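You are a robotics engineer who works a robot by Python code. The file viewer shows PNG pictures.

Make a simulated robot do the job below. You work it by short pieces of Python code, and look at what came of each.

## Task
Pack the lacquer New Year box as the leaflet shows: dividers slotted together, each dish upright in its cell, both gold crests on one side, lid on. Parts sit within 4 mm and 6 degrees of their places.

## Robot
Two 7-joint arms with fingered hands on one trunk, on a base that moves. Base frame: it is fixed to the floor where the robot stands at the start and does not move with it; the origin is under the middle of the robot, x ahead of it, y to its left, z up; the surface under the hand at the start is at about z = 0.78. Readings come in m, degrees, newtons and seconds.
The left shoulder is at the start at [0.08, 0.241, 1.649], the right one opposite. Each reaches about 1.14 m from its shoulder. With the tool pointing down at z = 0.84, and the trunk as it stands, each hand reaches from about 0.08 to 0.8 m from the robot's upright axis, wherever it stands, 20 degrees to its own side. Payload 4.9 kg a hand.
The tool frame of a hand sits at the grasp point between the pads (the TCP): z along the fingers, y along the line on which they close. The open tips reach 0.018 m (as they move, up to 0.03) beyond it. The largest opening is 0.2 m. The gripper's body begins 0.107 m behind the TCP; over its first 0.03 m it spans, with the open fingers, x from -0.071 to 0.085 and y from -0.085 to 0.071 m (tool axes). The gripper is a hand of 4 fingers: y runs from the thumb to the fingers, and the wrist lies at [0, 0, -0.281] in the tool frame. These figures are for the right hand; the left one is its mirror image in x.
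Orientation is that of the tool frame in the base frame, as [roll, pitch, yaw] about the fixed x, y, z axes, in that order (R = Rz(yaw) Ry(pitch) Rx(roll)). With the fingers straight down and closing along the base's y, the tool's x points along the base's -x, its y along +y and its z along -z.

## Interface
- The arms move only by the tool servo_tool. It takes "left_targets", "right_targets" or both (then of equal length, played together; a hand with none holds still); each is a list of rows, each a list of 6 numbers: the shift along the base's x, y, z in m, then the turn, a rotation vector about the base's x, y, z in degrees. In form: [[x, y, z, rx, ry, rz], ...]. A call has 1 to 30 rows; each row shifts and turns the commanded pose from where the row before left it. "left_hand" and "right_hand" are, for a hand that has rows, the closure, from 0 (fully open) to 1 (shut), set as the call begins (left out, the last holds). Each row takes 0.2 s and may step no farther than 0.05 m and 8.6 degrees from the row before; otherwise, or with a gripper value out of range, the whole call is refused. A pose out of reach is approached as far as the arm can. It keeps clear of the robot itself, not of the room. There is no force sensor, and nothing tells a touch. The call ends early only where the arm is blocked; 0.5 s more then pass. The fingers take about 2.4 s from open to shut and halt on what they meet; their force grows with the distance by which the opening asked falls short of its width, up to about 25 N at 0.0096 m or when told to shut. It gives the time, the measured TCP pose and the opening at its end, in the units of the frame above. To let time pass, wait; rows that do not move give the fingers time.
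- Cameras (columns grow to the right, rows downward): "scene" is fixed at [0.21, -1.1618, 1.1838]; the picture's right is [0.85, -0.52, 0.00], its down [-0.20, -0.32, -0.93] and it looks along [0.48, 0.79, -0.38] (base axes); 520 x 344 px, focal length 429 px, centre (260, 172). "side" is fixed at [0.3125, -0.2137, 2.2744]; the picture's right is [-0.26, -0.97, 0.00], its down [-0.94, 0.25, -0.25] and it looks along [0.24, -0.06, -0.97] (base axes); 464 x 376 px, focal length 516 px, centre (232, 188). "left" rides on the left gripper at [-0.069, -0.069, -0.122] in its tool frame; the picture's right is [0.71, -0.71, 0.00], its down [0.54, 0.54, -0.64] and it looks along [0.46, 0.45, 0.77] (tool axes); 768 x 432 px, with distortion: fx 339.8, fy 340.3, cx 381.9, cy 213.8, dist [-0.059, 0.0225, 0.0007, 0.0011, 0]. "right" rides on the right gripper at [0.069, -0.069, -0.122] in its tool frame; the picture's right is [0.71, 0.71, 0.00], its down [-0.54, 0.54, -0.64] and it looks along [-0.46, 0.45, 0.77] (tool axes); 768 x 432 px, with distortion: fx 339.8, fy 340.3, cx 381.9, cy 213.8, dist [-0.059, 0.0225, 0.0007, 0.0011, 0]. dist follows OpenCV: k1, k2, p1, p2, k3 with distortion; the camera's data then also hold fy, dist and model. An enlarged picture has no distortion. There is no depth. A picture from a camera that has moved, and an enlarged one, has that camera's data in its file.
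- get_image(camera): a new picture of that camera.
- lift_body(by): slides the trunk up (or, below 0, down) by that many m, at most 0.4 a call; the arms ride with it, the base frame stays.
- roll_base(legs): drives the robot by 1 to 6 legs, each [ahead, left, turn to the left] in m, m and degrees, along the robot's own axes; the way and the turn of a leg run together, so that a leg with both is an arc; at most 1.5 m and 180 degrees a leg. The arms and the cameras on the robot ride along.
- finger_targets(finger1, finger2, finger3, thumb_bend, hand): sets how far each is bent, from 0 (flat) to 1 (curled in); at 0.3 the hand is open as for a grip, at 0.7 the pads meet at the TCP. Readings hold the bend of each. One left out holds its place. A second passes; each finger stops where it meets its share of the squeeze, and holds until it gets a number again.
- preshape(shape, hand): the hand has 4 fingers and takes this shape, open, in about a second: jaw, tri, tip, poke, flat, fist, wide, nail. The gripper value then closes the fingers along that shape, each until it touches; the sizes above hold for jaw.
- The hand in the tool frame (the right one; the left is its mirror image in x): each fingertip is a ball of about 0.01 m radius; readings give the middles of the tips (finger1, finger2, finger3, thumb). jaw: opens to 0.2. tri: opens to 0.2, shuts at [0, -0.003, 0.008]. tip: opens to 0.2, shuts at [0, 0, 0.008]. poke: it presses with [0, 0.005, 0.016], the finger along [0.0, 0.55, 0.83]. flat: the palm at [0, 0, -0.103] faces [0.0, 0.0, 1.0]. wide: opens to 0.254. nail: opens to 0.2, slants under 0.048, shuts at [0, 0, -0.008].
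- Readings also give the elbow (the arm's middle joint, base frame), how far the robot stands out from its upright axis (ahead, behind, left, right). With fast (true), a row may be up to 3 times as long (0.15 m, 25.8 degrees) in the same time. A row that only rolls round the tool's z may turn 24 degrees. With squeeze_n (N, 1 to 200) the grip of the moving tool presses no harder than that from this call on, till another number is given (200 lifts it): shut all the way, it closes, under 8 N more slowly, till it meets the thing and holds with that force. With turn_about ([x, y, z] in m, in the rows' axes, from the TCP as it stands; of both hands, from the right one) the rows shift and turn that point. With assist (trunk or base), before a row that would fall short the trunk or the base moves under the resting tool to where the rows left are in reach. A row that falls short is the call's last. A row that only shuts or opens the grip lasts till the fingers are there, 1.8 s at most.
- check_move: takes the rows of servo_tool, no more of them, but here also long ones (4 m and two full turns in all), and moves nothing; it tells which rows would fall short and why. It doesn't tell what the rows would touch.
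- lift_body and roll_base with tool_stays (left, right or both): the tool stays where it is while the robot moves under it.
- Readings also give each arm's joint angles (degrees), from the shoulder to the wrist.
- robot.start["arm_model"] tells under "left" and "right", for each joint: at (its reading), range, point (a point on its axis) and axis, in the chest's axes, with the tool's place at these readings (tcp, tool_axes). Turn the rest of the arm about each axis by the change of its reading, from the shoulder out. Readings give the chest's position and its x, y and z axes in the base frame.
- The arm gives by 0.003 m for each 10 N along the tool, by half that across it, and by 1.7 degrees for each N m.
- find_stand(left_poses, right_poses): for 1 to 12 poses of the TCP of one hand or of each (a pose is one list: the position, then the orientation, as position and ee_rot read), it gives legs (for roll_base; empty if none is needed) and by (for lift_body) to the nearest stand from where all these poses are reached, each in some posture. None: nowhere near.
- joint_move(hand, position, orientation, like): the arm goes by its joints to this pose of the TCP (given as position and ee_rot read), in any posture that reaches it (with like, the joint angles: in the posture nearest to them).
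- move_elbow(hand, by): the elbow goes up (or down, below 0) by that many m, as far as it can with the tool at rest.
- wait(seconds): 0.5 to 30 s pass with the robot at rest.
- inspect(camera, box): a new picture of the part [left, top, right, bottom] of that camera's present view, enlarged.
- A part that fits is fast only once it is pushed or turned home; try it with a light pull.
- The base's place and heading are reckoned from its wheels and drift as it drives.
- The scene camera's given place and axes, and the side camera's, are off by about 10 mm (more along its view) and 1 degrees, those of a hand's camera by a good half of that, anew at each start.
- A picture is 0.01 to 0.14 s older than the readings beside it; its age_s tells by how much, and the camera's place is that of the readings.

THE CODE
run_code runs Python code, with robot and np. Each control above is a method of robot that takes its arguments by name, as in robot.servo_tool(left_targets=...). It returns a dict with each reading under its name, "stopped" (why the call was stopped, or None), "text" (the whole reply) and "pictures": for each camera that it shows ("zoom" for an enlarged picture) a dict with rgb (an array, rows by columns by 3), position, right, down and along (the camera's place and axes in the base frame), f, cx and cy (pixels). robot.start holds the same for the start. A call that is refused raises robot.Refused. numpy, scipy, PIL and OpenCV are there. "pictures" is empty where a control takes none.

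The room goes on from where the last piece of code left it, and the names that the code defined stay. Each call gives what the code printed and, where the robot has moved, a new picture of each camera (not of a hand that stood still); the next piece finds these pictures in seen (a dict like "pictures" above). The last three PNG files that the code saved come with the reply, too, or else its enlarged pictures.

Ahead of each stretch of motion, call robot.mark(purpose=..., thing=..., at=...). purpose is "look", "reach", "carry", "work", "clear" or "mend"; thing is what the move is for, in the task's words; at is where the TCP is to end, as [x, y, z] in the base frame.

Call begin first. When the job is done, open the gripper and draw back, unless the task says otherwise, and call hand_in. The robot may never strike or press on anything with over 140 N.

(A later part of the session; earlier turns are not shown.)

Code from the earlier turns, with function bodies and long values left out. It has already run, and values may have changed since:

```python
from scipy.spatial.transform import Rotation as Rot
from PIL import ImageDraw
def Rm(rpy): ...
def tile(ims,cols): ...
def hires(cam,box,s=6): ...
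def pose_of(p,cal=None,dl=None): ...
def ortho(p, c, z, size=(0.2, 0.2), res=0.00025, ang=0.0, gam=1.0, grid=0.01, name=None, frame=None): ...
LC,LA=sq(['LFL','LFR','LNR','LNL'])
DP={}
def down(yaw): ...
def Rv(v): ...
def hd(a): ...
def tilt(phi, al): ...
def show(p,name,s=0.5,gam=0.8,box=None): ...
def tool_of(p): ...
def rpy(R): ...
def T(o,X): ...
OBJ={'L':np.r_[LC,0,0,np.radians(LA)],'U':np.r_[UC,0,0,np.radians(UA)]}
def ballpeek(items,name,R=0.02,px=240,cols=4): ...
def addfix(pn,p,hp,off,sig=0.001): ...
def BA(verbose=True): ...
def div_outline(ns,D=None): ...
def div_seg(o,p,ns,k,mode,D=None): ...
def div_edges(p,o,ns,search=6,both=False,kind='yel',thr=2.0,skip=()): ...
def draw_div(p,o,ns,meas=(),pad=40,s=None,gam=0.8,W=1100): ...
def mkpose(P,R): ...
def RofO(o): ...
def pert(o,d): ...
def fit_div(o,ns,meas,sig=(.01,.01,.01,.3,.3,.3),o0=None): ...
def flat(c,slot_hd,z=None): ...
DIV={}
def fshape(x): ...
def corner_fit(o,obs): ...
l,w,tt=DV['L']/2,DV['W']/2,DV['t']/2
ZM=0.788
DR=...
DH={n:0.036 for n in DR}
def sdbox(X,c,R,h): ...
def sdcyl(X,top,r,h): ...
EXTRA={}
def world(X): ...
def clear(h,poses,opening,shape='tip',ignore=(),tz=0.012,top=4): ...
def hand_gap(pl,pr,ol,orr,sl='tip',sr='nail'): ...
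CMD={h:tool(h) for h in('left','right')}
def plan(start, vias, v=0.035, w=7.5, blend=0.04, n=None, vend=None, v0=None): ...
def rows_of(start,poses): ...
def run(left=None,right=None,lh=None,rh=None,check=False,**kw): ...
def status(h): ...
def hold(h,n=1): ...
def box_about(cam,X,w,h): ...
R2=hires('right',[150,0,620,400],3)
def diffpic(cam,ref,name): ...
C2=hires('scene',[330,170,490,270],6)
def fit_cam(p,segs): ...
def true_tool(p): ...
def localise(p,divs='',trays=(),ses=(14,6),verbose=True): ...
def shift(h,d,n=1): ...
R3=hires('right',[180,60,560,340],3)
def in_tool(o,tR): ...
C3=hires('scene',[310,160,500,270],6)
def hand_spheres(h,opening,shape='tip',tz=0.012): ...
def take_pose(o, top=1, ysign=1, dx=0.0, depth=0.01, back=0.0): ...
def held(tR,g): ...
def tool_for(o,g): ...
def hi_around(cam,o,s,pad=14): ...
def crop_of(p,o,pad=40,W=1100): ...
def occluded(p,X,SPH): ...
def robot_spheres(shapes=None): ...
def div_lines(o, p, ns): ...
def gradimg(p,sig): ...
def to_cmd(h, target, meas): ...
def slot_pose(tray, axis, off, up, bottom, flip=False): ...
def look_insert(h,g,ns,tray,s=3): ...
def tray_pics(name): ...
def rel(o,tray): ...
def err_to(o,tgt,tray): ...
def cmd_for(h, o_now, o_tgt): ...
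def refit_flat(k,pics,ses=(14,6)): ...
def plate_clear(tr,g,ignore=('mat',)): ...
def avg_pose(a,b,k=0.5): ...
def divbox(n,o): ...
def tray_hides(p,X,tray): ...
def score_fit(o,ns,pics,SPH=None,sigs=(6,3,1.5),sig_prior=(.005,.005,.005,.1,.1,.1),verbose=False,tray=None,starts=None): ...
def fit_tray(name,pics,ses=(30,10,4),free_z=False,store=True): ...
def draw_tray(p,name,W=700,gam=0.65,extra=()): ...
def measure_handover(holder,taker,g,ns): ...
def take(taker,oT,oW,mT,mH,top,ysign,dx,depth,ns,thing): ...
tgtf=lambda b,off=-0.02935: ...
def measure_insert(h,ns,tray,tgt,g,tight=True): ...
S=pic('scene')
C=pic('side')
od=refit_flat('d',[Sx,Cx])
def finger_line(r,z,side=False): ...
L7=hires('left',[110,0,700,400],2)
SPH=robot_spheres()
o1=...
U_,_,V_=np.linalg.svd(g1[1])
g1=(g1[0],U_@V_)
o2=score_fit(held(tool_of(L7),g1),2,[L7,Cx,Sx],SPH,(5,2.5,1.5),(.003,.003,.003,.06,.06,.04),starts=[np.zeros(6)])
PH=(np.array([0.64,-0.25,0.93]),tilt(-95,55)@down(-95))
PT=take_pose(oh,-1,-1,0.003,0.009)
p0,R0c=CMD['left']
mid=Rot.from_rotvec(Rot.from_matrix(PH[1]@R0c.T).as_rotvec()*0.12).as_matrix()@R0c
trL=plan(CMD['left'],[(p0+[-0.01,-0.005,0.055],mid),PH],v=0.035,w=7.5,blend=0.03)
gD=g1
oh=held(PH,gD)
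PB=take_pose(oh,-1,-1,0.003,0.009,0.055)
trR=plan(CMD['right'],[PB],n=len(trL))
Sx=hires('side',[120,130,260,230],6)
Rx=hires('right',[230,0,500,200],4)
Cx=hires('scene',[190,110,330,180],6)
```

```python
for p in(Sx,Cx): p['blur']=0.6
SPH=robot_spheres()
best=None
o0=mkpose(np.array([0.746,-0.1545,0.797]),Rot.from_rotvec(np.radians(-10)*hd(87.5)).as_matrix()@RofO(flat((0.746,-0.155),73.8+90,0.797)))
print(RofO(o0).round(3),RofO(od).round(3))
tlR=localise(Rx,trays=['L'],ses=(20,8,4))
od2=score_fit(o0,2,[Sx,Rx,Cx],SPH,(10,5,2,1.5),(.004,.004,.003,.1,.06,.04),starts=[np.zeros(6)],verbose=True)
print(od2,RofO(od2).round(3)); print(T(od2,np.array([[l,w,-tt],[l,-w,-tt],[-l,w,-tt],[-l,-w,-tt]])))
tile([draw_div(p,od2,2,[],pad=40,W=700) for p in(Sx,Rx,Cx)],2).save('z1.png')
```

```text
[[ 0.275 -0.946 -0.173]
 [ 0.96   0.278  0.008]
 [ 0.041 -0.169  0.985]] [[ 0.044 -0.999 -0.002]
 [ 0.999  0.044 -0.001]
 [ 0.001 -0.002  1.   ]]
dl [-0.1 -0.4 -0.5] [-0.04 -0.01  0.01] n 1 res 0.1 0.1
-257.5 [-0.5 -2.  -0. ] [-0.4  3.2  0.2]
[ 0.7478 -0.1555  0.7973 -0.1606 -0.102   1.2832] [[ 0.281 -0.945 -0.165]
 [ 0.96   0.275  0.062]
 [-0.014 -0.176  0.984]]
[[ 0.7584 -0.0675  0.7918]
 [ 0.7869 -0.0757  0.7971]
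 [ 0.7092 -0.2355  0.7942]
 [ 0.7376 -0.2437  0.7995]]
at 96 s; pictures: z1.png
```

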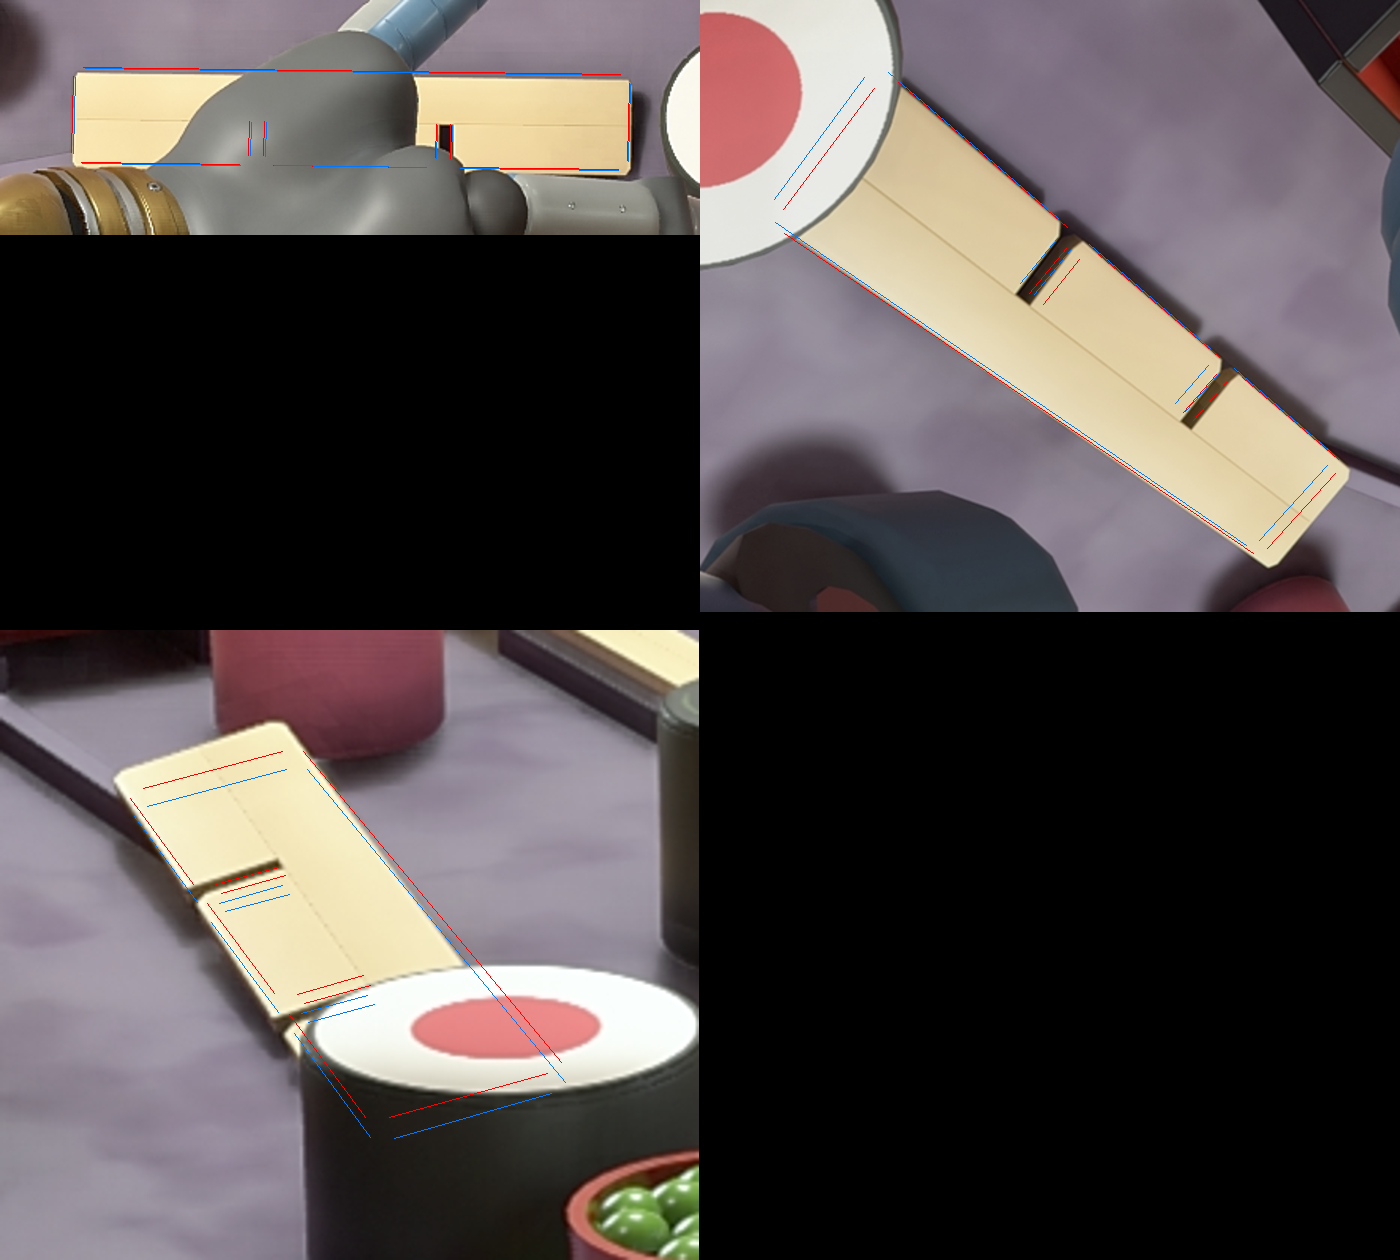

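```python
Rx.pop('dl',None)
for p in(Rx,): pass
res=[]
for th in(-8,-10,-12):
    o0=mkpose(np.array([0.7478,-0.156,0.797]),Rot.from_rotvec(np.radians(th)*hd(87.5)).as_matrix()@RofO(flat((0.746,-0.155),73.6+90,0.797)))
    o=score_fit(o0,2,[Sx,Rx,Cx],SPH,(4,2,1.5),(.001,.001,.001,.03,.01,.01),starts=[np.zeros(6)],verbose=True); res.append(o)
    print(o.round(4),T(o,np.array([[l,w,-tt],[l,-w,-tt],[-l,w,-tt],[-l,-w,-tt]]))[:,2])
od2=res[1]
tile([draw_div(p,od2,2,[],pad=40,W=700) for p in(Rx,Cx)],2).save('z1.png'); draw_div(Sx,od2,2,[],pad=40,W=1000).save('z2.png')
```

```text
-260.2 [ 0.6  0.  -0.4] [-0.6 -0.6  0.8]
[ 0.748  -0.1554  0.7966 -0.0985 -0.1312  1.2963] [0.7965 0.8009 0.7892 0.7936]
-260.8 [ 0.6  0.  -0.3] [ 1.  -0.1  0.8]
[ 0.748  -0.1554  0.7967 -0.1035 -0.135   1.2962] [0.7965 0.801  0.7892 0.7937]
-261.2 [0.5 0.  0.1] [0.5 0.3 0.8]
[ 0.7479 -0.1555  0.7971 -0.1396 -0.1631  1.2942] [0.7963 0.8021 0.7889 0.7948]
at 96 s; pictures: z1.png, z2.png
```

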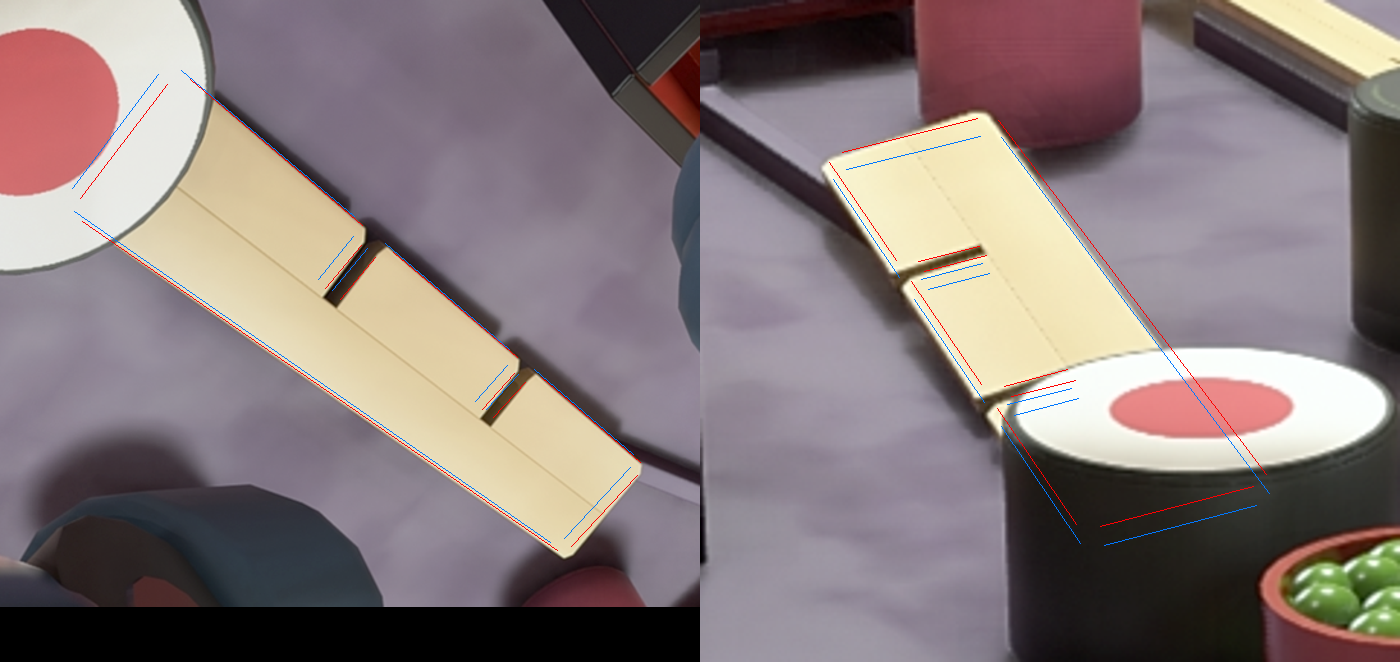

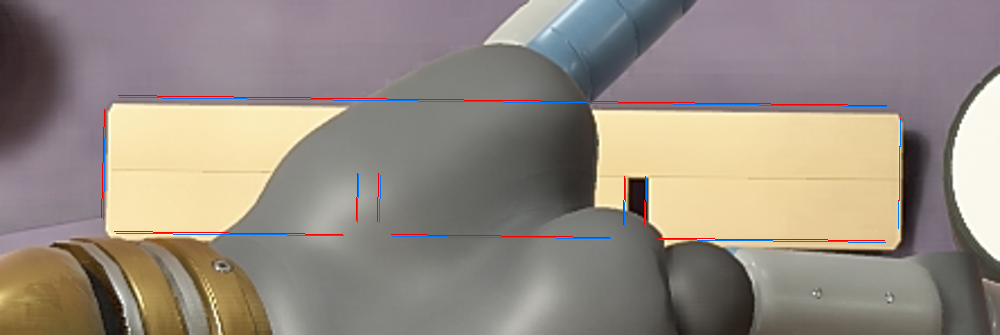

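```python
od2=res[2].copy(); od2[0]-=0.001; DIV['d']=od2; Rd=RofO(od2); divbox('div_d',od2)
EXTRA['rail_d']=(np.array([0.7553,-0.095,0.792]),RofO(od),np.array([0.1,0.003,0.004]))
def nail_pose(o,off,dy,tl,zin=-0.003,roll=0.):
    R=RofO(o); R0=np.c_[R[:,0],-R[:,1],-R[:,2]]   # tool x along the plate, tool y to the plain edge
    Rt=R0@Rv([0,0,-dy])@Rv([0,tl,0])@Rv([roll,0,0]); c=o[:3]+R[:,0]*off
    return c-Rt[:,2]*zin,Rt
out=[]
for off in(0.040,0.044,0.05,0.06,-0.044,-0.052,-0.06):
  for dy in(-10,-5,0,5,8,11,14,17):
    for tl in(-8,-4,0,2,4,6,8):
        P=nail_pose(od2,off,dy,tl); c=clear('right',[P],0.042,'nail',ignore=('div_d','rail_d','mat'),top=3)
        out.append((c[0][1],off,dy,tl,c,P))
out.sort(key=lambda a:-a[0]+0.3*abs(a[2]))
for a in out[:25]: print(a[1:4],[(n,float(v),f) for n,v,f,_ in a[4]],a[5][0],rpy(a[5][1]),(a[5][1][:,0]*0.144).round(3))
```

```text
(-0.06, 17, 8) [('L', -2.3, 'f3'), ('peas', 1.9, 'f2'), ('R2', 7.9, 'f2')] [ 0.7316 -0.213   0.7917] [168.4993  -6.8957  92.9101] [-0.007  0.143  0.017]
(-0.06, 17, 6) [('L', -3.1, 'f3'), ('peas', 1.3, 'f2'), ('R2', 8.6, 'f2')] [ 0.7316 -0.2131  0.7917] [168.5406  -4.9357  92.5099] [-0.006  0.143  0.012]
(-0.06, 17, 4) [('L', -3.9, 'f3'), ('peas', 0.6, 'f2'), ('R2', 9.6, 'f2')] [ 0.7316 -0.2132  0.7916] [168.568   -2.9754  92.1121] [-0.005  0.144  0.007]
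(-0.06, 14, 8) [('L', -5.6, 'f3'), ('peas', -4.4, 'f2'), ('R1', 8.5, 'f2')] [ 0.7316 -0.213   0.7917] [168.4491  -7.4894  89.9761] [0.    0.143 0.019]
(-0.06, 17, 2) [('L', -4.7, 'f3'), ('peas', -0.0, 'f2'), ('R2', 10.6, 'f2')] [ 0.7316 -0.2133  0.7916] [168.5818  -1.0151  91.7157] [-0.004  0.144  0.003]
(-0.06, 17, 0) [('L', -5.5, 'f3'), ('peas', -0.5, 'f2'), ('R2', 11.6, 'f2')] [ 0.7316 -0.2134  0.7916] [168.5821   0.9454  91.3198] [-0.003  0.144 -0.002]
(-0.06, 14, 6) [('L', -6.4, 'f3'), ('peas', -5.1, 'f2'), ('R1', 9.6, 'f2')] [ 0.7316 -0.2131  0.7917] [168.4948  -5.5297  89.5738] [0.001 0.143 0.014]
(-0.06, 14, 4) [('L', -7.2, 'f3'), ('peas', -5.7, 'f2'), ('R1', 10.9, 'f2')] [ 0.7316 -0.2132  0.7917] [168.5265  -3.5698  89.1742] [0.002 0.144 0.009]
(-0.06, 14, 2) [('L', -7.9, 'f3'), ('peas', -6.4, 'f2'), ('R1', 12.0, 'f2')] [ 0.7316 -0.2133  0.7916] [168.5444  -1.6097  88.7763] [0.003 0.144 0.004]
(-0.06, 14, 0) [('L', -8.8, 'f3'), ('peas', -7.0, 'f2'), ('R1', 13.5, 'f2')] [ 0.7316 -0.2134  0.7916] [168.5488   0.3505  88.3792] [ 0.004  0.144 -0.001]
(-0.06, 11, 8) [('peas', -10.6, 'f2'), ('L', -8.9, 'f3'), ('R1', 6.8, 'f2')] [ 0.7316 -0.213   0.7917] [168.4296  -8.0849  87.0385] [0.007 0.142 0.02 ]
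(-0.06, 17, -4) [('L', -9.0, 'f3'), ('peas', -1.6, 'f2'), ('kelp', 11.3, 'f1')] [ 0.7316 -0.2136  0.7917] [168.5418   4.866   90.5257] [-0.001  0.143 -0.012]
(-0.052, 17, 8) [('L', -9.3, 'f3'), ('R1', 6.0, 'f2'), ('peas', 6.8, 'f2')] [ 0.7337 -0.2053  0.792 ] [168.4993  -6.8957  92.9101] [-0.007  0.143  0.017]
(-0.06, 11, 6) [('peas', -11.4, 'f2'), ('L', -9.6, 'f3'), ('R1', 7.9, 'f2')] [ 0.7316 -0.2131  0.7917] [168.4795  -6.1253  86.6351] [0.008 0.143 0.015]
(-0.052, 0, 8) [('peas', -14.9, 'f2'), ('L', -14.9, 'f3'), ('R1', -2.7, 'f2')] [ 0.7338 -0.2053  0.792 ] [168.6229 -10.2582  76.2255] [0.034 0.138 0.026]
(0.04, 0, 8) [('L', -15.2, 'f3'), ('R1', -11.9, 'f2'), ('in1', 0.4, 'f3')] [ 0.7582 -0.1166  0.7959] [168.6229 -10.2582  76.2255] [0.034 0.138 0.026]
(0.04, 0, 4) [('L', -15.3, 'f3'), ('R1', -14.6, 'f2'), ('in1', -2.0, 'f3')] [ 0.7581 -0.1168  0.7959] [168.7375  -6.3359  75.4322] [0.036 0.139 0.016]
(0.04, 0, 6) [('L', -15.3, 'f3'), ('R1', -13.6, 'f2'), ('in1', -0.8, 'f3')] [ 0.7581 -0.1167  0.7959] [168.6872  -8.2972  75.8269] [0.035 0.138 0.021]
(-0.06, 11, 4) [('peas', -12.1, 'f2'), ('L', -10.3, 'f3'), ('R1', 9.2, 'f2')] [ 0.7316 -0.2132  0.7917] [168.5155  -4.1655  86.2347] [0.009 0.143 0.01 ]
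(-0.044, 0, 6) [('L', -15.4, 'f3'), ('peas', -11.2, 'f2'), ('R1', -7.3, 'f2')] [ 0.7359 -0.1977  0.7923] [168.6872  -8.2972  75.8269] [0.035 0.138 0.021]
(-0.044, 0, 8) [('L', -15.4, 'f3'), ('peas', -9.5, 'f2'), ('R1', -9.3, 'f2')] [ 0.7359 -0.1976  0.7924] [168.6229 -10.2582  76.2255] [0.034 0.138 0.026]
(-0.052, 17, 6) [('L', -10.3, 'f3'), ('peas', 6.1, 'f2'), ('R1', 7.1, 'f2')] [ 0.7337 -0.2054  0.792 ] [168.5406  -4.9357  92.5099] [-0.006  0.143  0.012]
(0.044, 0, 6) [('L', -15.5, 'f3'), ('R1', -10.2, 'f2'), ('in1', -4.7, 'f3')] [ 0.7592 -0.1129  0.7961] [168.6872  -8.2972  75.8269] [0.035 0.138 0.021]
(0.044, 0, 8) [('L', -15.5, 'f3'), ('R1', -8.3, 'f2'), ('in1', -3.5, 'f3')] [ 0.7592 -0.1128  0.7961] [168.6229 -10.2582  76.2255] [0.034 0.138 0.026]
(-0.044, 0, 4) [('L', -15.5, 'f3'), ('peas', -13.4, 'f2'), ('R1', -6.2, 'f2')] [ 0.7359 -0.1978  0.7923] [168.7375  -6.3359  75.4322] [0.036 0.139 0.016]
at 96 s; pictures: none, as the robot has not moved
```

```python
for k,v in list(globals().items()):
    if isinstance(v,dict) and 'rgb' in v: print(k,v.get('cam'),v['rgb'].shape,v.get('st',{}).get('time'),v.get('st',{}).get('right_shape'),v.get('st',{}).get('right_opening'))
show(S,'z1.png',5,0.7,[190,0,380,140]); show(C,'z2.png',6,0.7,[260,95,380,230])
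```

```text
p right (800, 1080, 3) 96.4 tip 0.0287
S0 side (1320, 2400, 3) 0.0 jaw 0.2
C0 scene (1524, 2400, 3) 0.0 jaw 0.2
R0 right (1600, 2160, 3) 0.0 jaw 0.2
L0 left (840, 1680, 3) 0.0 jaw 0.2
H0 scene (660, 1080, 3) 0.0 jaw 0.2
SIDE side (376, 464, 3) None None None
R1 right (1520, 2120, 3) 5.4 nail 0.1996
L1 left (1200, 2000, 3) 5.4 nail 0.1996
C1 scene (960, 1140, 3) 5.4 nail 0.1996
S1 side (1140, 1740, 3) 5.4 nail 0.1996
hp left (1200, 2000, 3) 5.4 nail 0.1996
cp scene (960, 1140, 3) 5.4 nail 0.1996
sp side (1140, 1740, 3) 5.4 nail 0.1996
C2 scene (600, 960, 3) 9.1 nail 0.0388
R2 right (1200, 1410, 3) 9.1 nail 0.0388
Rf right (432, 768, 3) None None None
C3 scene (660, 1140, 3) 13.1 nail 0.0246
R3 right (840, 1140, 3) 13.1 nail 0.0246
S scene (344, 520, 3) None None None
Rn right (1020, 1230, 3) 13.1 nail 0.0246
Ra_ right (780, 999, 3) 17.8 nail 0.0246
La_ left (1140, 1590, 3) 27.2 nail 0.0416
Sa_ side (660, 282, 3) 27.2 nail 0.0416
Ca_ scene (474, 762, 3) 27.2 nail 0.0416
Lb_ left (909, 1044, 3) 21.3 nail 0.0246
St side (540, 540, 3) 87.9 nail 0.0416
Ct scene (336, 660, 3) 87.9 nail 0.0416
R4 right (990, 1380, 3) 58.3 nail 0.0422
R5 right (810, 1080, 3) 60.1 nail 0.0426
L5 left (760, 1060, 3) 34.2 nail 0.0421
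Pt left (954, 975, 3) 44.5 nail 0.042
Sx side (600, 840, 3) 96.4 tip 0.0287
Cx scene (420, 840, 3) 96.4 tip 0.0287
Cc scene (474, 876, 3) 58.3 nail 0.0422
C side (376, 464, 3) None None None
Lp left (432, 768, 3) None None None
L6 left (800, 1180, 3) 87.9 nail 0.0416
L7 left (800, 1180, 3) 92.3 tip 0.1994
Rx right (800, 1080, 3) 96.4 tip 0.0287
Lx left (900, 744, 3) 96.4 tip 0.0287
at 96 s; pictures: z1.png, z2.png
```

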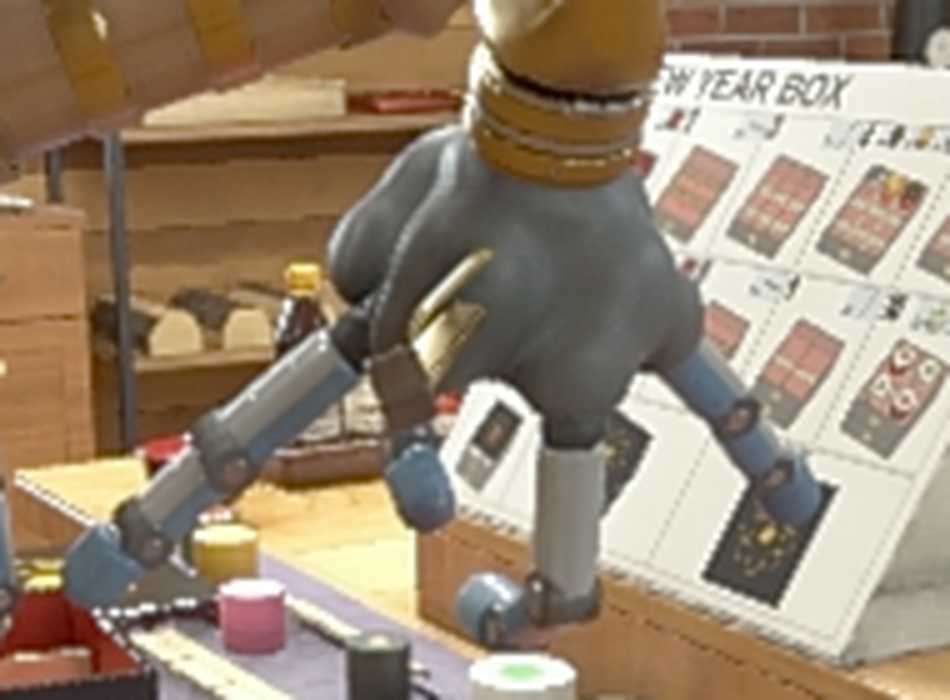

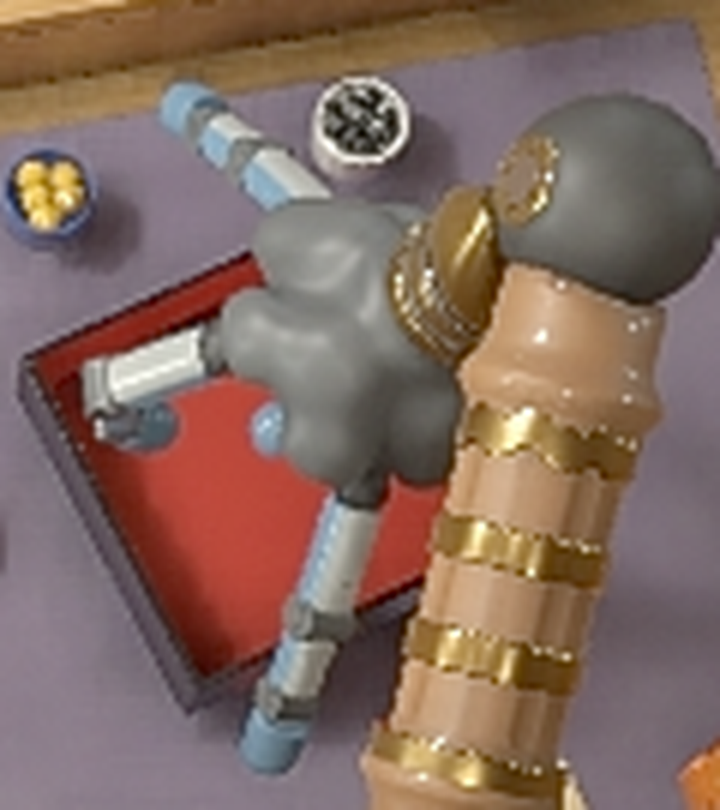

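```python
def st_tool(p,h):
    st=p['st']; return np.array(st[h+'_position']),Rm(st[h+'_ee_rot'])
ims=[]
for P in(C2,C3):
    t_,R_=st_tool(P,'right'); print(t_,R_.round(2),P['st']['right_fingertips'])
    ims.append(ortho(P,None,None,(0.2,0.14),0.00025,gam=0.7,grid=0.01,frame=(t_-R_[:,2]*0.05,R_[:,1],-R_[:,2])))
tile(ims,2).save('z1.png'); show(C2,'z2.png',1.2,0.7)
t_,R_=st_tool(R2,'right'); show(R3,'z3.png',0.9,0.7)
```

```text
[ 0.6975 -0.7374  0.8291] [[-0.97  0.25  0.  ]
 [ 0.25  0.97  0.  ]
 [-0.    0.   -1.  ]] [[0.1412, -0.001, -0.0103], [0.0004, 0.0276, -0.0079], [-0.1448, -0.0001, -0.0127], [0.0002, -0.0296, -0.0079]]
[ 0.7223 -0.7535  0.8104] [[-0.97  0.26  0.  ]
 [ 0.26  0.97  0.  ]
 [-0.    0.   -1.  ]] [[0.1297, 0.0002, -0.0008], [0.0002, 0.0221, -0.0074], [-0.1265, 0.0, 0.0004], [-0.0003, -0.021, -0.0078]]
at 96 s; pictures: z1.png, z2.png, z3.png
```

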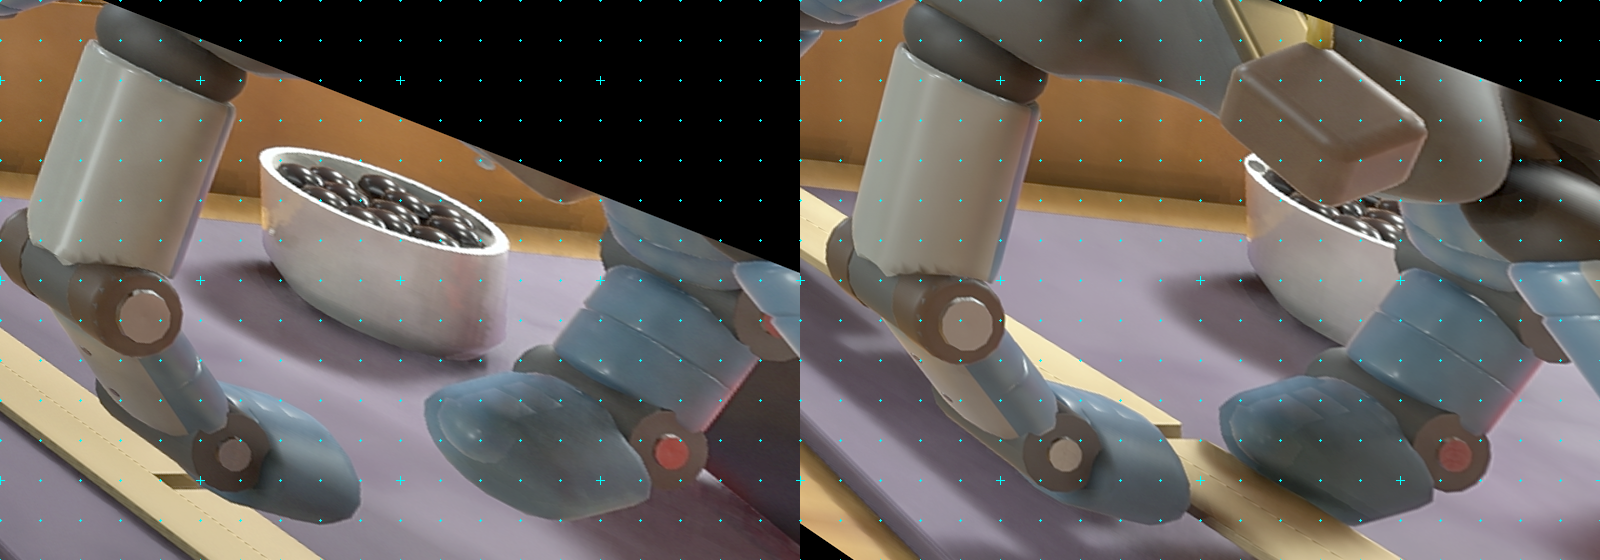

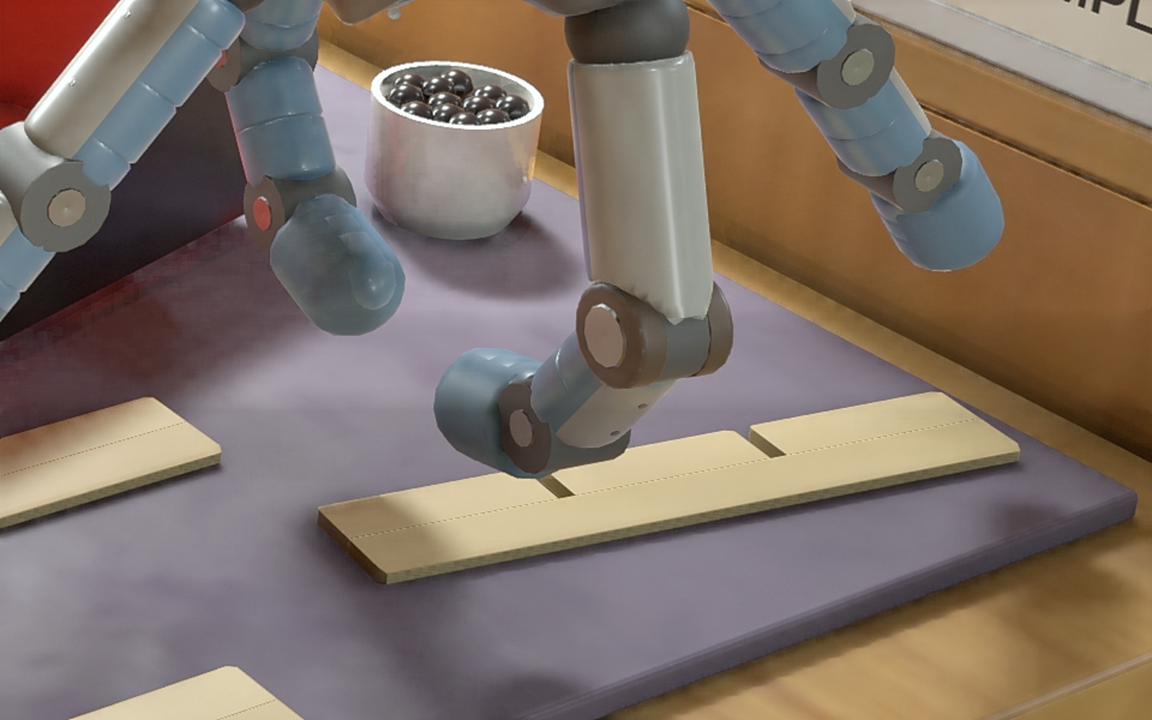

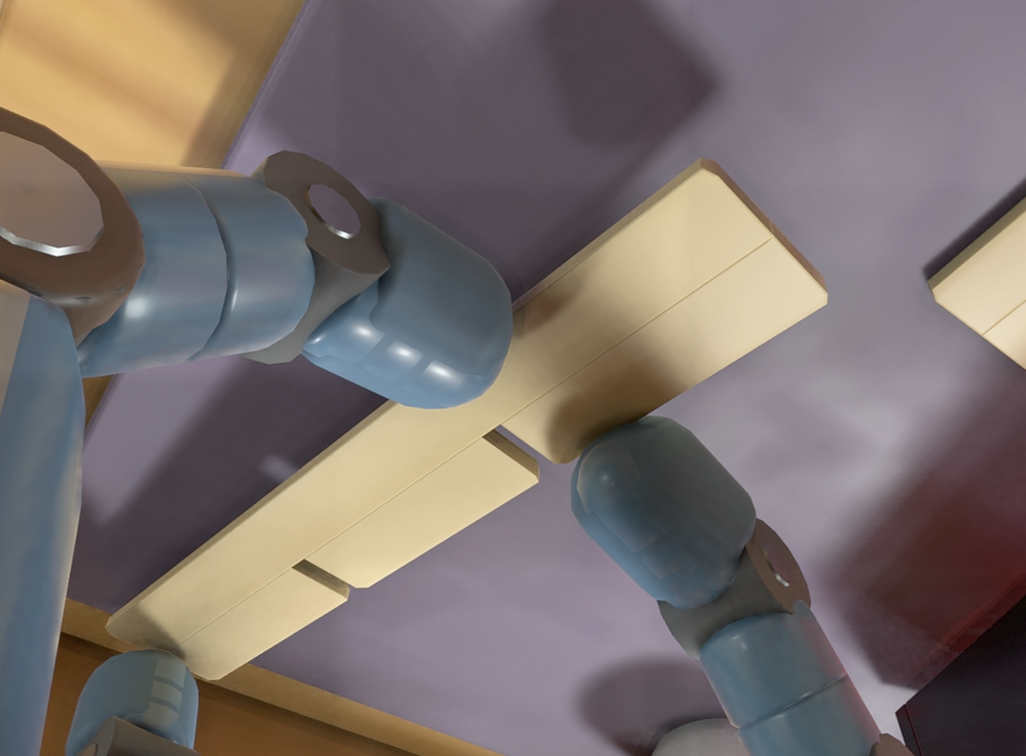

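```python
print('start',LC,LA)
L_keep=OBJ['L'].copy(); ex_keep=dict(EXTRA)
for k in('in1','in2','in3'): EXTRA.pop(k)
for sh_ in(0.0,0.012,0.018):
    OBJ['L']=L_keep.copy(); OBJ['L'][:3]-=RofO(L_keep)[:,0]*sh_
    out=[]
    for off in(0.042,0.046,0.05,0.055,-0.046,-0.052,-0.058):
      for dy in(0,5,8,11,14,17,20):
        for tl in(-4,0,2,4,6):
          for roll in(0,-5,5):
            P=nail_pose(od2,off,dy,tl,roll=roll); S_,lab=hand_spheres('right',0.04,'nail'); X=S_[:,:3]@P[1].T+P[0]
            side=np.array([a in('f0','f2') for a in lab]); mat=((X[side,2]-S_[side,3]).min()-ZM)*1000
            c=clear('right',[P],0.04,'nail',ignore=('div_d','rail_d','mat'),top=3)
            out.append((min(c[0][1],mat),off,dy,tl,roll,c,P,mat))
    out.sort(key=lambda a:-a[0]+0.2*abs(a[2]))
    print('shift',sh_,OBJ['L'][:2],np.linalg.norm(OBJ['L'][:2]-np.array(LC)[:2]))
    for a in out[:8]: print('  ',a[1:5],[(n,float(v),f) for n,v,f,_ in a[5]],round(a[7],1),a[6][0],rpy(a[6][1]).round(1))
OBJ['L']=L_keep.copy(); EXTRA.update(ex_keep)
```

```text
start [ 0.6178 -0.1001  0.8423] -13.845141870601024
shift 0.0 [ 0.5913 -0.0968] 0.026682584023424626
   (-0.058, 20, 4, 5) [('L', -2.3, 'f3'), ('R2', 1.5, 'f2'), ('kelp', 6.7, 'f1')] -2.9 [ 0.7319 -0.2113  0.7917] [173.6  -2.4  95. ]
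   (-0.058, 20, 4, 0) [('L', -2.2, 'f3'), ('R2', 2.1, 'f2'), ('peas', 8.2, 'f2')] -3.0 [ 0.7321 -0.2112  0.7917] [168.6  -2.4  95. ]
   (-0.058, 20, 4, -5) [('L', -2.6, 'f3'), ('R2', 2.8, 'f2'), ('peas', 5.6, 'f2')] -3.2 [ 0.7324 -0.2112  0.7918] [163.6  -2.4  95. ]
   (-0.058, 20, 2, 0) [('L', -3.2, 'f3'), ('R2', 3.1, 'f2'), ('peas', 7.6, 'f2')] 1.9 [ 0.7321 -0.2113  0.7917] [168.6  -0.4  94.7]
   (-0.058, 20, 2, -5) [('L', -3.2, 'f3'), ('R2', 3.8, 'f2'), ('peas', 5.3, 'f2')] 1.8 [ 0.7324 -0.2113  0.7918] [163.6  -0.4  94.7]
   (-0.058, 20, 2, 5) [('L', -3.5, 'f3'), ('R2', 2.5, 'f2'), ('kelp', 6.1, 'f1')] 2.1 [ 0.7319 -0.2114  0.7917] [173.6  -0.4  94.7]
   (-0.058, 20, 0, -5) [('L', -3.8, 'f3'), ('peas', 4.8, 'f2'), ('R2', 4.8, 'f2')] -1.0 [ 0.7324 -0.2114  0.7918] [163.6   1.5  94.3]
   (-0.058, 20, 0, 0) [('L', -4.2, 'f3'), ('R2', 4.2, 'f2'), ('peas', 7.0, 'f2')] -0.9 [ 0.7321 -0.2114  0.7917] [168.6   1.5  94.3]
shift 0.012 [ 0.5796 -0.0943] 0.03865498936894833
   (-0.058, 20, 2, -5) [('L', -0.5, 'f3'), ('R2', 3.8, 'f2'), ('peas', 5.3, 'f2')] 1.8 [ 0.7324 -0.2113  0.7918] [163.6  -0.4  94.7]
   (-0.058, 20, 2, 0) [('L', -0.7, 'f3'), ('R2', 3.1, 'f2'), ('peas', 7.6, 'f2')] 1.9 [ 0.7321 -0.2113  0.7917] [168.6  -0.4  94.7]
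   (-0.058, 20, 2, 5) [('L', -0.9, 'f3'), ('R2', 2.5, 'f2'), ('kelp', 6.1, 'f1')] 2.1 [ 0.7319 -0.2114  0.7917] [173.6  -0.4  94.7]
   (-0.058, 20, 0, -5) [('L', -1.9, 'f3'), ('peas', 4.8, 'f2'), ('R2', 4.8, 'f2')] -1.0 [ 0.7324 -0.2114  0.7918] [163.6   1.5  94.3]
   (-0.058, 20, 0, 0) [('L', -2.5, 'f3'), ('R2', 4.2, 'f2'), ('peas', 7.0, 'f2')] -0.9 [ 0.7321 -0.2114  0.7917] [168.6   1.5  94.3]
   (-0.058, 20, 0, 5) [('L', -2.6, 'f3'), ('R2', 3.5, 'f2'), ('kelp', 5.5, 'f1')] -0.7 [ 0.7319 -0.2115  0.7917] [173.6   1.5  94.3]
   (-0.058, 20, 4, 5) [('L', 0.9, 'f3'), ('R2', 1.5, 'f2'), ('kelp', 6.7, 'f1')] -2.9 [ 0.7319 -0.2113  0.7917] [173.6  -2.4  95. ]
   (-0.058, 20, 4, 0) [('L', 0.8, 'f3'), ('R2', 2.1, 'f2'), ('peas', 8.2, 'f2')] -3.0 [ 0.7321 -0.2112  0.7917] [168.6  -2.4  95. ]
shift 0.018 [ 0.5737 -0.093 ] 0.0446467485891942
   (-0.058, 20, 2, 5) [('L', 2.0, 'f3'), ('R2', 2.5, 'f2'), ('kelp', 6.1, 'f1')] 2.1 [ 0.7319 -0.2114  0.7917] [173.6  -0.4  94.7]
   (-0.058, 20, 2, 0) [('L', 1.1, 'f3'), ('R2', 3.1, 'f2'), ('peas', 7.6, 'f2')] 1.9 [ 0.7321 -0.2113  0.7917] [168.6  -0.4  94.7]
   (0.055, 0, 2, 5) [('lid', -2.6, 'f0'), ('R1', -2.1, 'f2'), ('L', -1.1, 'f3')] -3.1 [ 0.7618 -0.1024  0.7965] [173.8  -4.4  75. ]
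   (-0.058, 20, 2, -5) [('L', 0.8, 'f3'), ('R2', 3.8, 'f2'), ('peas', 5.3, 'f2')] 1.8 [ 0.7324 -0.2113  0.7918] [163.6  -0.4  94.7]
   (0.055, 0, 2, 0) [('L', -3.8, 'f3'), ('lid', -2.7, 'f0'), ('R1', -2.1, 'f2')] -3.2 [ 0.762  -0.1025  0.7965] [168.8  -4.4  75. ]
   (-0.058, 20, 0, 5) [('L', 0.4, 'f3'), ('R2', 3.5, 'f2'), ('kelp', 5.5, 'f1')] -0.7 [ 0.7319 -0.2115  0.7917] [173.6   1.5  94.3]
   (-0.058, 17, 2, 5) [('L', -1.4, 'f3'), ('peas', 3.2, 'f2'), ('kelp', 9.0, 'f1')] 0.6 [ 0.7319 -0.2114  0.7917] [173.6  -1.   91.7]
   (-0.058, 20, 0, 0) [('L', -0.3, 'f3'), ('R2', 4.2, 'f2'), ('peas', 7.0, 'f2')] -0.9 [ 0.7321 -0.2114  0.7917] [168.6   1.5  94.3]
at 96 s; pictures: none, as the robot has not moved
```

```python
def nailB(off,yaw,tl,roll,z=0.7905,dx=0.):
    c=od2[:3]+Rd[:,0]*off+hd(yaw)*dx; R=tilt(yaw+90,tl)@tilt(yaw,roll)@down(yaw)
    return np.array([c[0],c[1],z]),R
out=[]
for off in(-0.06,-0.063,-0.066,-0.069):
  for yaw in(-4,-2,0,1,2,3,4,6):
    for tl in(-1,0,1):
      for roll in(0,3):
        P=nailB(off,yaw,tl,roll); path=[(P[0]+[0,0,z],P[1]) for z in np.arange(0,0.06,0.006)]
        c=clear('left',path,0.044,'nail',ignore=('div_d','mat'),top=5)
        out.append((c[0][1],off,yaw,tl,roll,c,P))
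out.sort(key=lambda a:-a[0])
for a in out[:22]: print(a[1:5],[(n,float(v),f) for n,v,f,_ in a[5]],a[6][0])
```

```text
(-0.069, 4, -1, 0) [('R2', 5.3, 'f2'), ('L', 5.7, 'f3'), ('peas', 6.3, 'f2'), ('kelp', 10.2, 'f1'), ('R1', 14.8, 'f3')] [ 0.7286 -0.222   0.7905]
(-0.069, 4, 0, 0) [('R2', 5.3, 'f2'), ('L', 6.2, 'f3'), ('peas', 6.3, 'f2'), ('kelp', 10.9, 'f1'), ('R1', 14.7, 'f3')] [ 0.7286 -0.222   0.7905]
(-0.069, 4, 1, 0) [('R2', 5.3, 'f2'), ('peas', 6.3, 'f2'), ('L', 6.7, 'f3'), ('kelp', 11.6, 'f1'), ('R1', 14.6, 'f3')] [ 0.7286 -0.222   0.7905]
(-0.069, 4, -1, 3) [('peas', 4.7, 'f2'), ('L', 5.9, 'f3'), ('R2', 5.9, 'f2'), ('kelp', 12.2, 'f1'), ('R1', 14.9, 'f3')] [ 0.7286 -0.222   0.7905]
(-0.069, 4, 0, 3) [('peas', 4.7, 'f2'), ('R2', 5.9, 'f2'), ('L', 6.3, 'f3'), ('kelp', 12.9, 'f1'), ('R1', 14.8, 'f3')] [ 0.7286 -0.222   0.7905]
(-0.069, 4, 1, 3) [('peas', 4.5, 'f2'), ('R2', 5.9, 'f2'), ('L', 6.7, 'f3'), ('kelp', 13.5, 'f1'), ('R1', 14.7, 'f3')] [ 0.7286 -0.222   0.7905]
(-0.069, 3, -1, 0) [('peas', 4.1, 'f2'), ('L', 4.6, 'f3'), ('R2', 7.8, 'f2'), ('kelp', 11.4, 'f1'), ('R1', 15.4, 'f3')] [ 0.7286 -0.222   0.7905]
(-0.069, 3, 0, 0) [('peas', 4.0, 'f2'), ('L', 5.1, 'f3'), ('R2', 7.7, 'f2'), ('kelp', 12.1, 'f1'), ('R1', 15.3, 'f3')] [ 0.7286 -0.222   0.7905]
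(-0.069, 3, 1, 0) [('peas', 4.0, 'f2'), ('L', 5.6, 'f3'), ('R2', 7.7, 'f2'), ('kelp', 12.9, 'f1'), ('R1', 15.1, 'f3')] [ 0.7286 -0.222   0.7905]
(-0.066, 4, 1, 0) [('L', 3.9, 'f3'), ('R2', 4.5, 'f2'), ('peas', 7.4, 'f2'), ('kelp', 8.8, 'f1'), ('rail_d', 13.2, 'f1')] [ 0.7294 -0.2191  0.7905]
(-0.066, 4, 1, 3) [('L', 3.8, 'f3'), ('R2', 5.0, 'f2'), ('peas', 5.8, 'f2'), ('kelp', 10.6, 'f1'), ('rail_d', 13.3, 'f1')] [ 0.7294 -0.2191  0.7905]
(-0.066, 4, 0, 3) [('L', 3.4, 'f3'), ('R2', 5.1, 'f2'), ('peas', 5.9, 'f2'), ('kelp', 10.0, 'f1'), ('rail_d', 13.1, 'f1')] [ 0.7294 -0.2191  0.7905]
(-0.066, 4, 0, 0) [('L', 3.3, 'f3'), ('R2', 4.5, 'f2'), ('peas', 7.5, 'f2'), ('kelp', 8.1, 'f1'), ('rail_d', 13.0, 'f1')] [ 0.7294 -0.2191  0.7905]
(-0.066, 4, -1, 3) [('L', 3.0, 'f3'), ('R2', 5.1, 'f2'), ('peas', 5.9, 'f2'), ('kelp', 9.3, 'f1'), ('rail_d', 13.0, 'f1')] [ 0.7294 -0.2191  0.7905]
(-0.066, 4, -1, 0) [('L', 2.8, 'f3'), ('R2', 4.5, 'f2'), ('kelp', 7.4, 'f1'), ('peas', 7.5, 'f2'), ('rail_d', 12.9, 'f1')] [ 0.7294 -0.2191  0.7905]
(-0.066, 3, 1, 0) [('L', 2.7, 'f3'), ('peas', 5.1, 'f2'), ('R2', 7.0, 'f2'), ('kelp', 10.0, 'f1'), ('rail_d', 13.7, 'f1')] [ 0.7294 -0.2191  0.7905]
(-0.066, 3, 1, 3) [('L', 2.7, 'f3'), ('peas', 3.6, 'f2'), ('R2', 7.6, 'f2'), ('kelp', 11.7, 'f1'), ('rail_d', 13.8, 'f1')] [ 0.7294 -0.2191  0.7905]
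(-0.069, 3, -1, 3) [('peas', 2.5, 'f2'), ('L', 4.7, 'f3'), ('R2', 8.4, 'f2'), ('kelp', 13.3, 'f1'), ('R1', 15.5, 'f3')] [ 0.7286 -0.222   0.7905]
(-0.069, 3, 0, 3) [('peas', 2.4, 'f2'), ('L', 5.1, 'f3'), ('R2', 8.4, 'f2'), ('kelp', 14.0, 'f1'), ('R1', 15.3, 'f3')] [ 0.7286 -0.222   0.7905]
(-0.066, 3, 0, 3) [('L', 2.3, 'f3'), ('peas', 3.6, 'f2'), ('R2', 7.6, 'f2'), ('kelp', 11.1, 'f1'), ('rail_d', 13.7, 'f1')] [ 0.7294 -0.2191  0.7905]
(-0.069, 3, 1, 3) [('peas', 2.3, 'f2'), ('L', 5.5, 'f3'), ('R2', 8.4, 'f2'), ('kelp', 14.6, 'f1'), ('R1', 15.2, 'f3')] [ 0.7286 -0.222   0.7905]
(-0.066, 3, 0, 0) [('L', 2.1, 'f3'), ('peas', 5.2, 'f2'), ('R2', 7.0, 'f2'), ('kelp', 9.3, 'f1'), ('rail_d', 13.6, 'f1')] [ 0.7294 -0.2191  0.7905]
at 96 s; pictures: none, as the robot has not moved
```

```python
def circ(c,r,n=72):
    a=np.linspace(0,2*np.pi,n,endpoint=False); return np.array(c)+r*np.c_[np.cos(a),np.sin(a),0*a]
def draw_dish(p,n,R=0.045,px=300,c=None,gam=0.75):
    c=DP[n] if c is None else c
    Rc,t=pose_of(p); X=c-[0,0,DH[n]/2]; d=(X-t)/np.linalg.norm(X-t); up=np.array([0,0,1.]) if abs(d[2])<0.85 else np.array([1.,0,0])
    rt=np.cross(d,up); rt/=np.linalg.norm(rt); up=np.cross(rt,d)
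    im=ortho(p,None,None,(2*R,2*R),2*R/px,gam=gam,grid=0,frame=(X,rt,up)); dr=ImageDraw.Draw(im); dist=np.linalg.norm(X-t)
    for cc,col in((c,(0,255,255)),(c-[0,0,DH[n]],(255,255,0))):
        Q=circ(cc,DR[n],40)-t; Q=Q*(dist/(Q@d))[:,None]
        for q in Q: x=px/2+q@rt*px/2/R; y=px/2-q@up*px/2/R; dr.ellipse([x-.8,y-.8,x+.8,y+.8],fill=col)
    dr.text((3,3),n+' '+p['cam'],fill=(255,255,0)); return im
Rz=hires('right',[0,0,420,230],3); Lz=hires('left',[400,30,768,300],3)
tile([draw_dish(p,n) for n in('R1','peas','R2','kelp') for p in(Sx,Cx,Rz,Lz)],4).save('z1.png')
```

```text
at 96 s; pictures: z1.png
```

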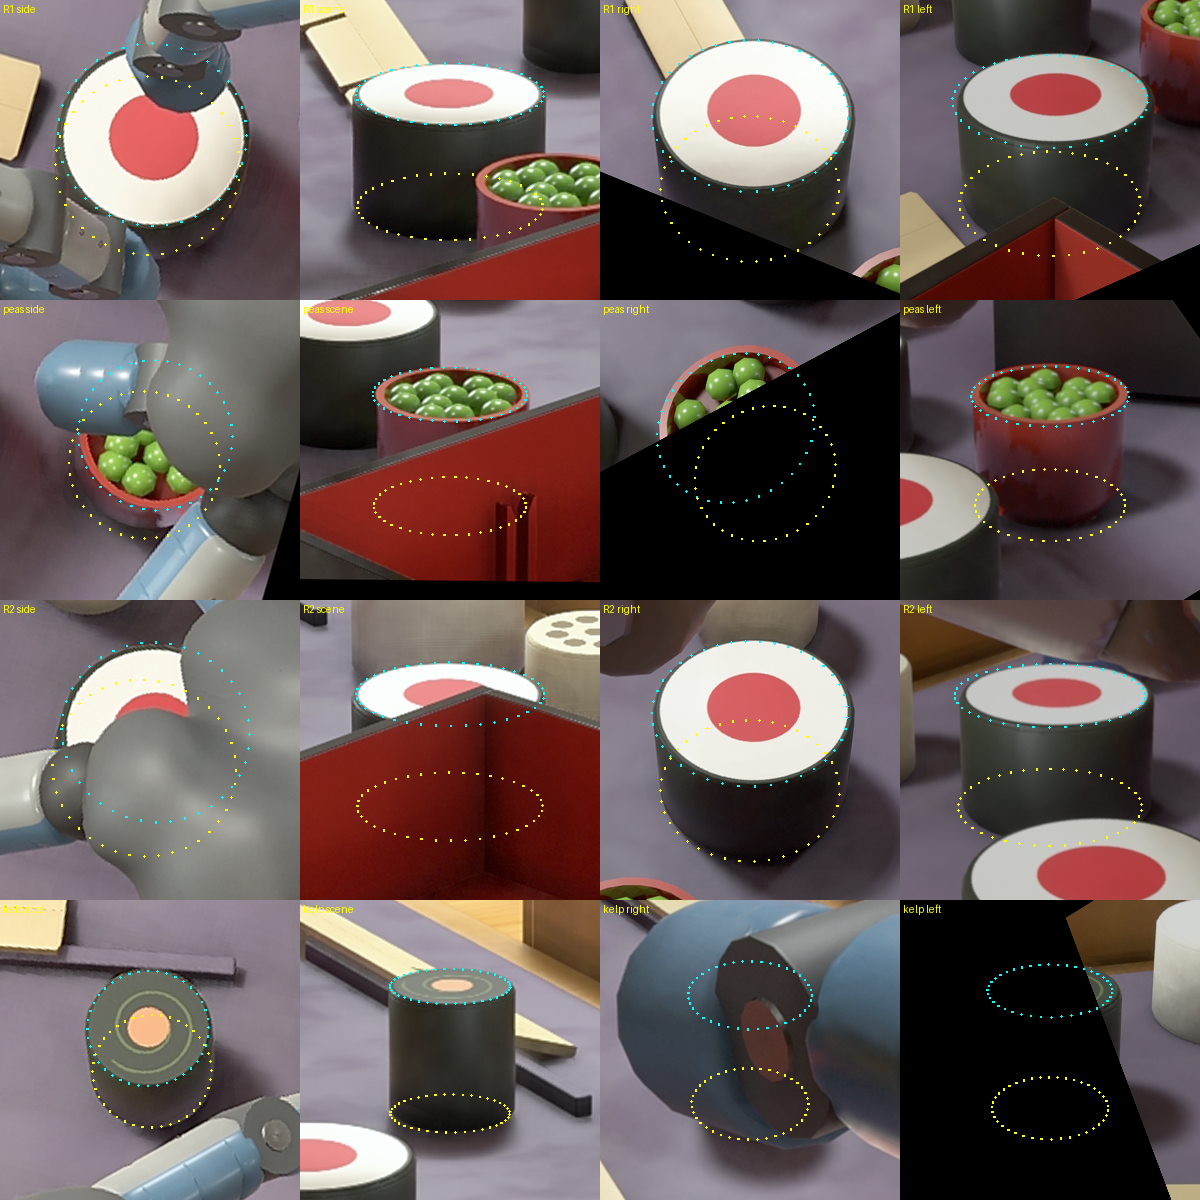

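```python
PN=nailB(-0.067,4,0,2)
PNup=(PN[0]+[0,0,0.10],PN[1])
PRw=(np.array([0.66,-0.43,0.975]),CMD['right'][1])
trL=plan(CMD['left'],[PNup],v=0.035,w=8)
trR=plan(CMD['right'],[PRw],v=0.035)
trR=trR+[trR[-1]]*(len(trL)-len(trR))
print(len(trL),clear('left',trL,0.0,'tipin'),clear('right',trR,0.03,'tip'),clear('left',[PNup],0.2,'nail'))
print([float(hand_gap(a,b,0.0,0.03,'tipin','tip')[0]) for a,b in zip(trL,trR)],hand_gap(PNup,PRw,0.2,0.03,'nail','tip'))
r=run(left=trL,right=trR,check=True)
```

```text
17 [('L', np.float64(42.7), 'f0', 16), ('R1', np.float64(50.0), 'f3', 16), ('kelp', np.float64(50.1), 'f0', 6), ('peas', np.float64(56.9), 'f2', 16)] [('U', np.float64(87.6), 'f3', 6), ('peas', np.float64(118.4), 'f3', 2), ('R1', np.float64(123.9), 'f3', 0), ('house', np.float64(139.1), 'f2', 6)] [('L', np.float64(30.3), 'f3', 0), ('kelp', np.float64(49.0), 'f1', 0), ('G2', np.float64(50.9), 'f1', 0), ('R2', np.float64(67.8), 'f2', 0)]
[33.9, 45.2, 69.4, 84.4, 92.5, 97.7, 100.6, 92.3, 76.9, 64.9, 57.5, 55.3, 60.3, 69.2, 77.8, 81.8, 78.7] (np.float64(78.7), 'cam', 'f1')
every row is in reach
left fingertips at the last pose, as now bent (base frame): [[0.737, -0.338, 0.885], [0.736, -0.219, 0.882], [0.721, -0.101, 0.885], [0.721, -0.22, 0.882]]
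right fingertips at the last pose, as now bent (base frame): [[0.515, -0.412, 0.991], [0.664, -0.407, 0.983], [0.8, -0.463, 0.98], [0.656, -0.446, 0.956]]
at 96 s; pictures: scene, side
```

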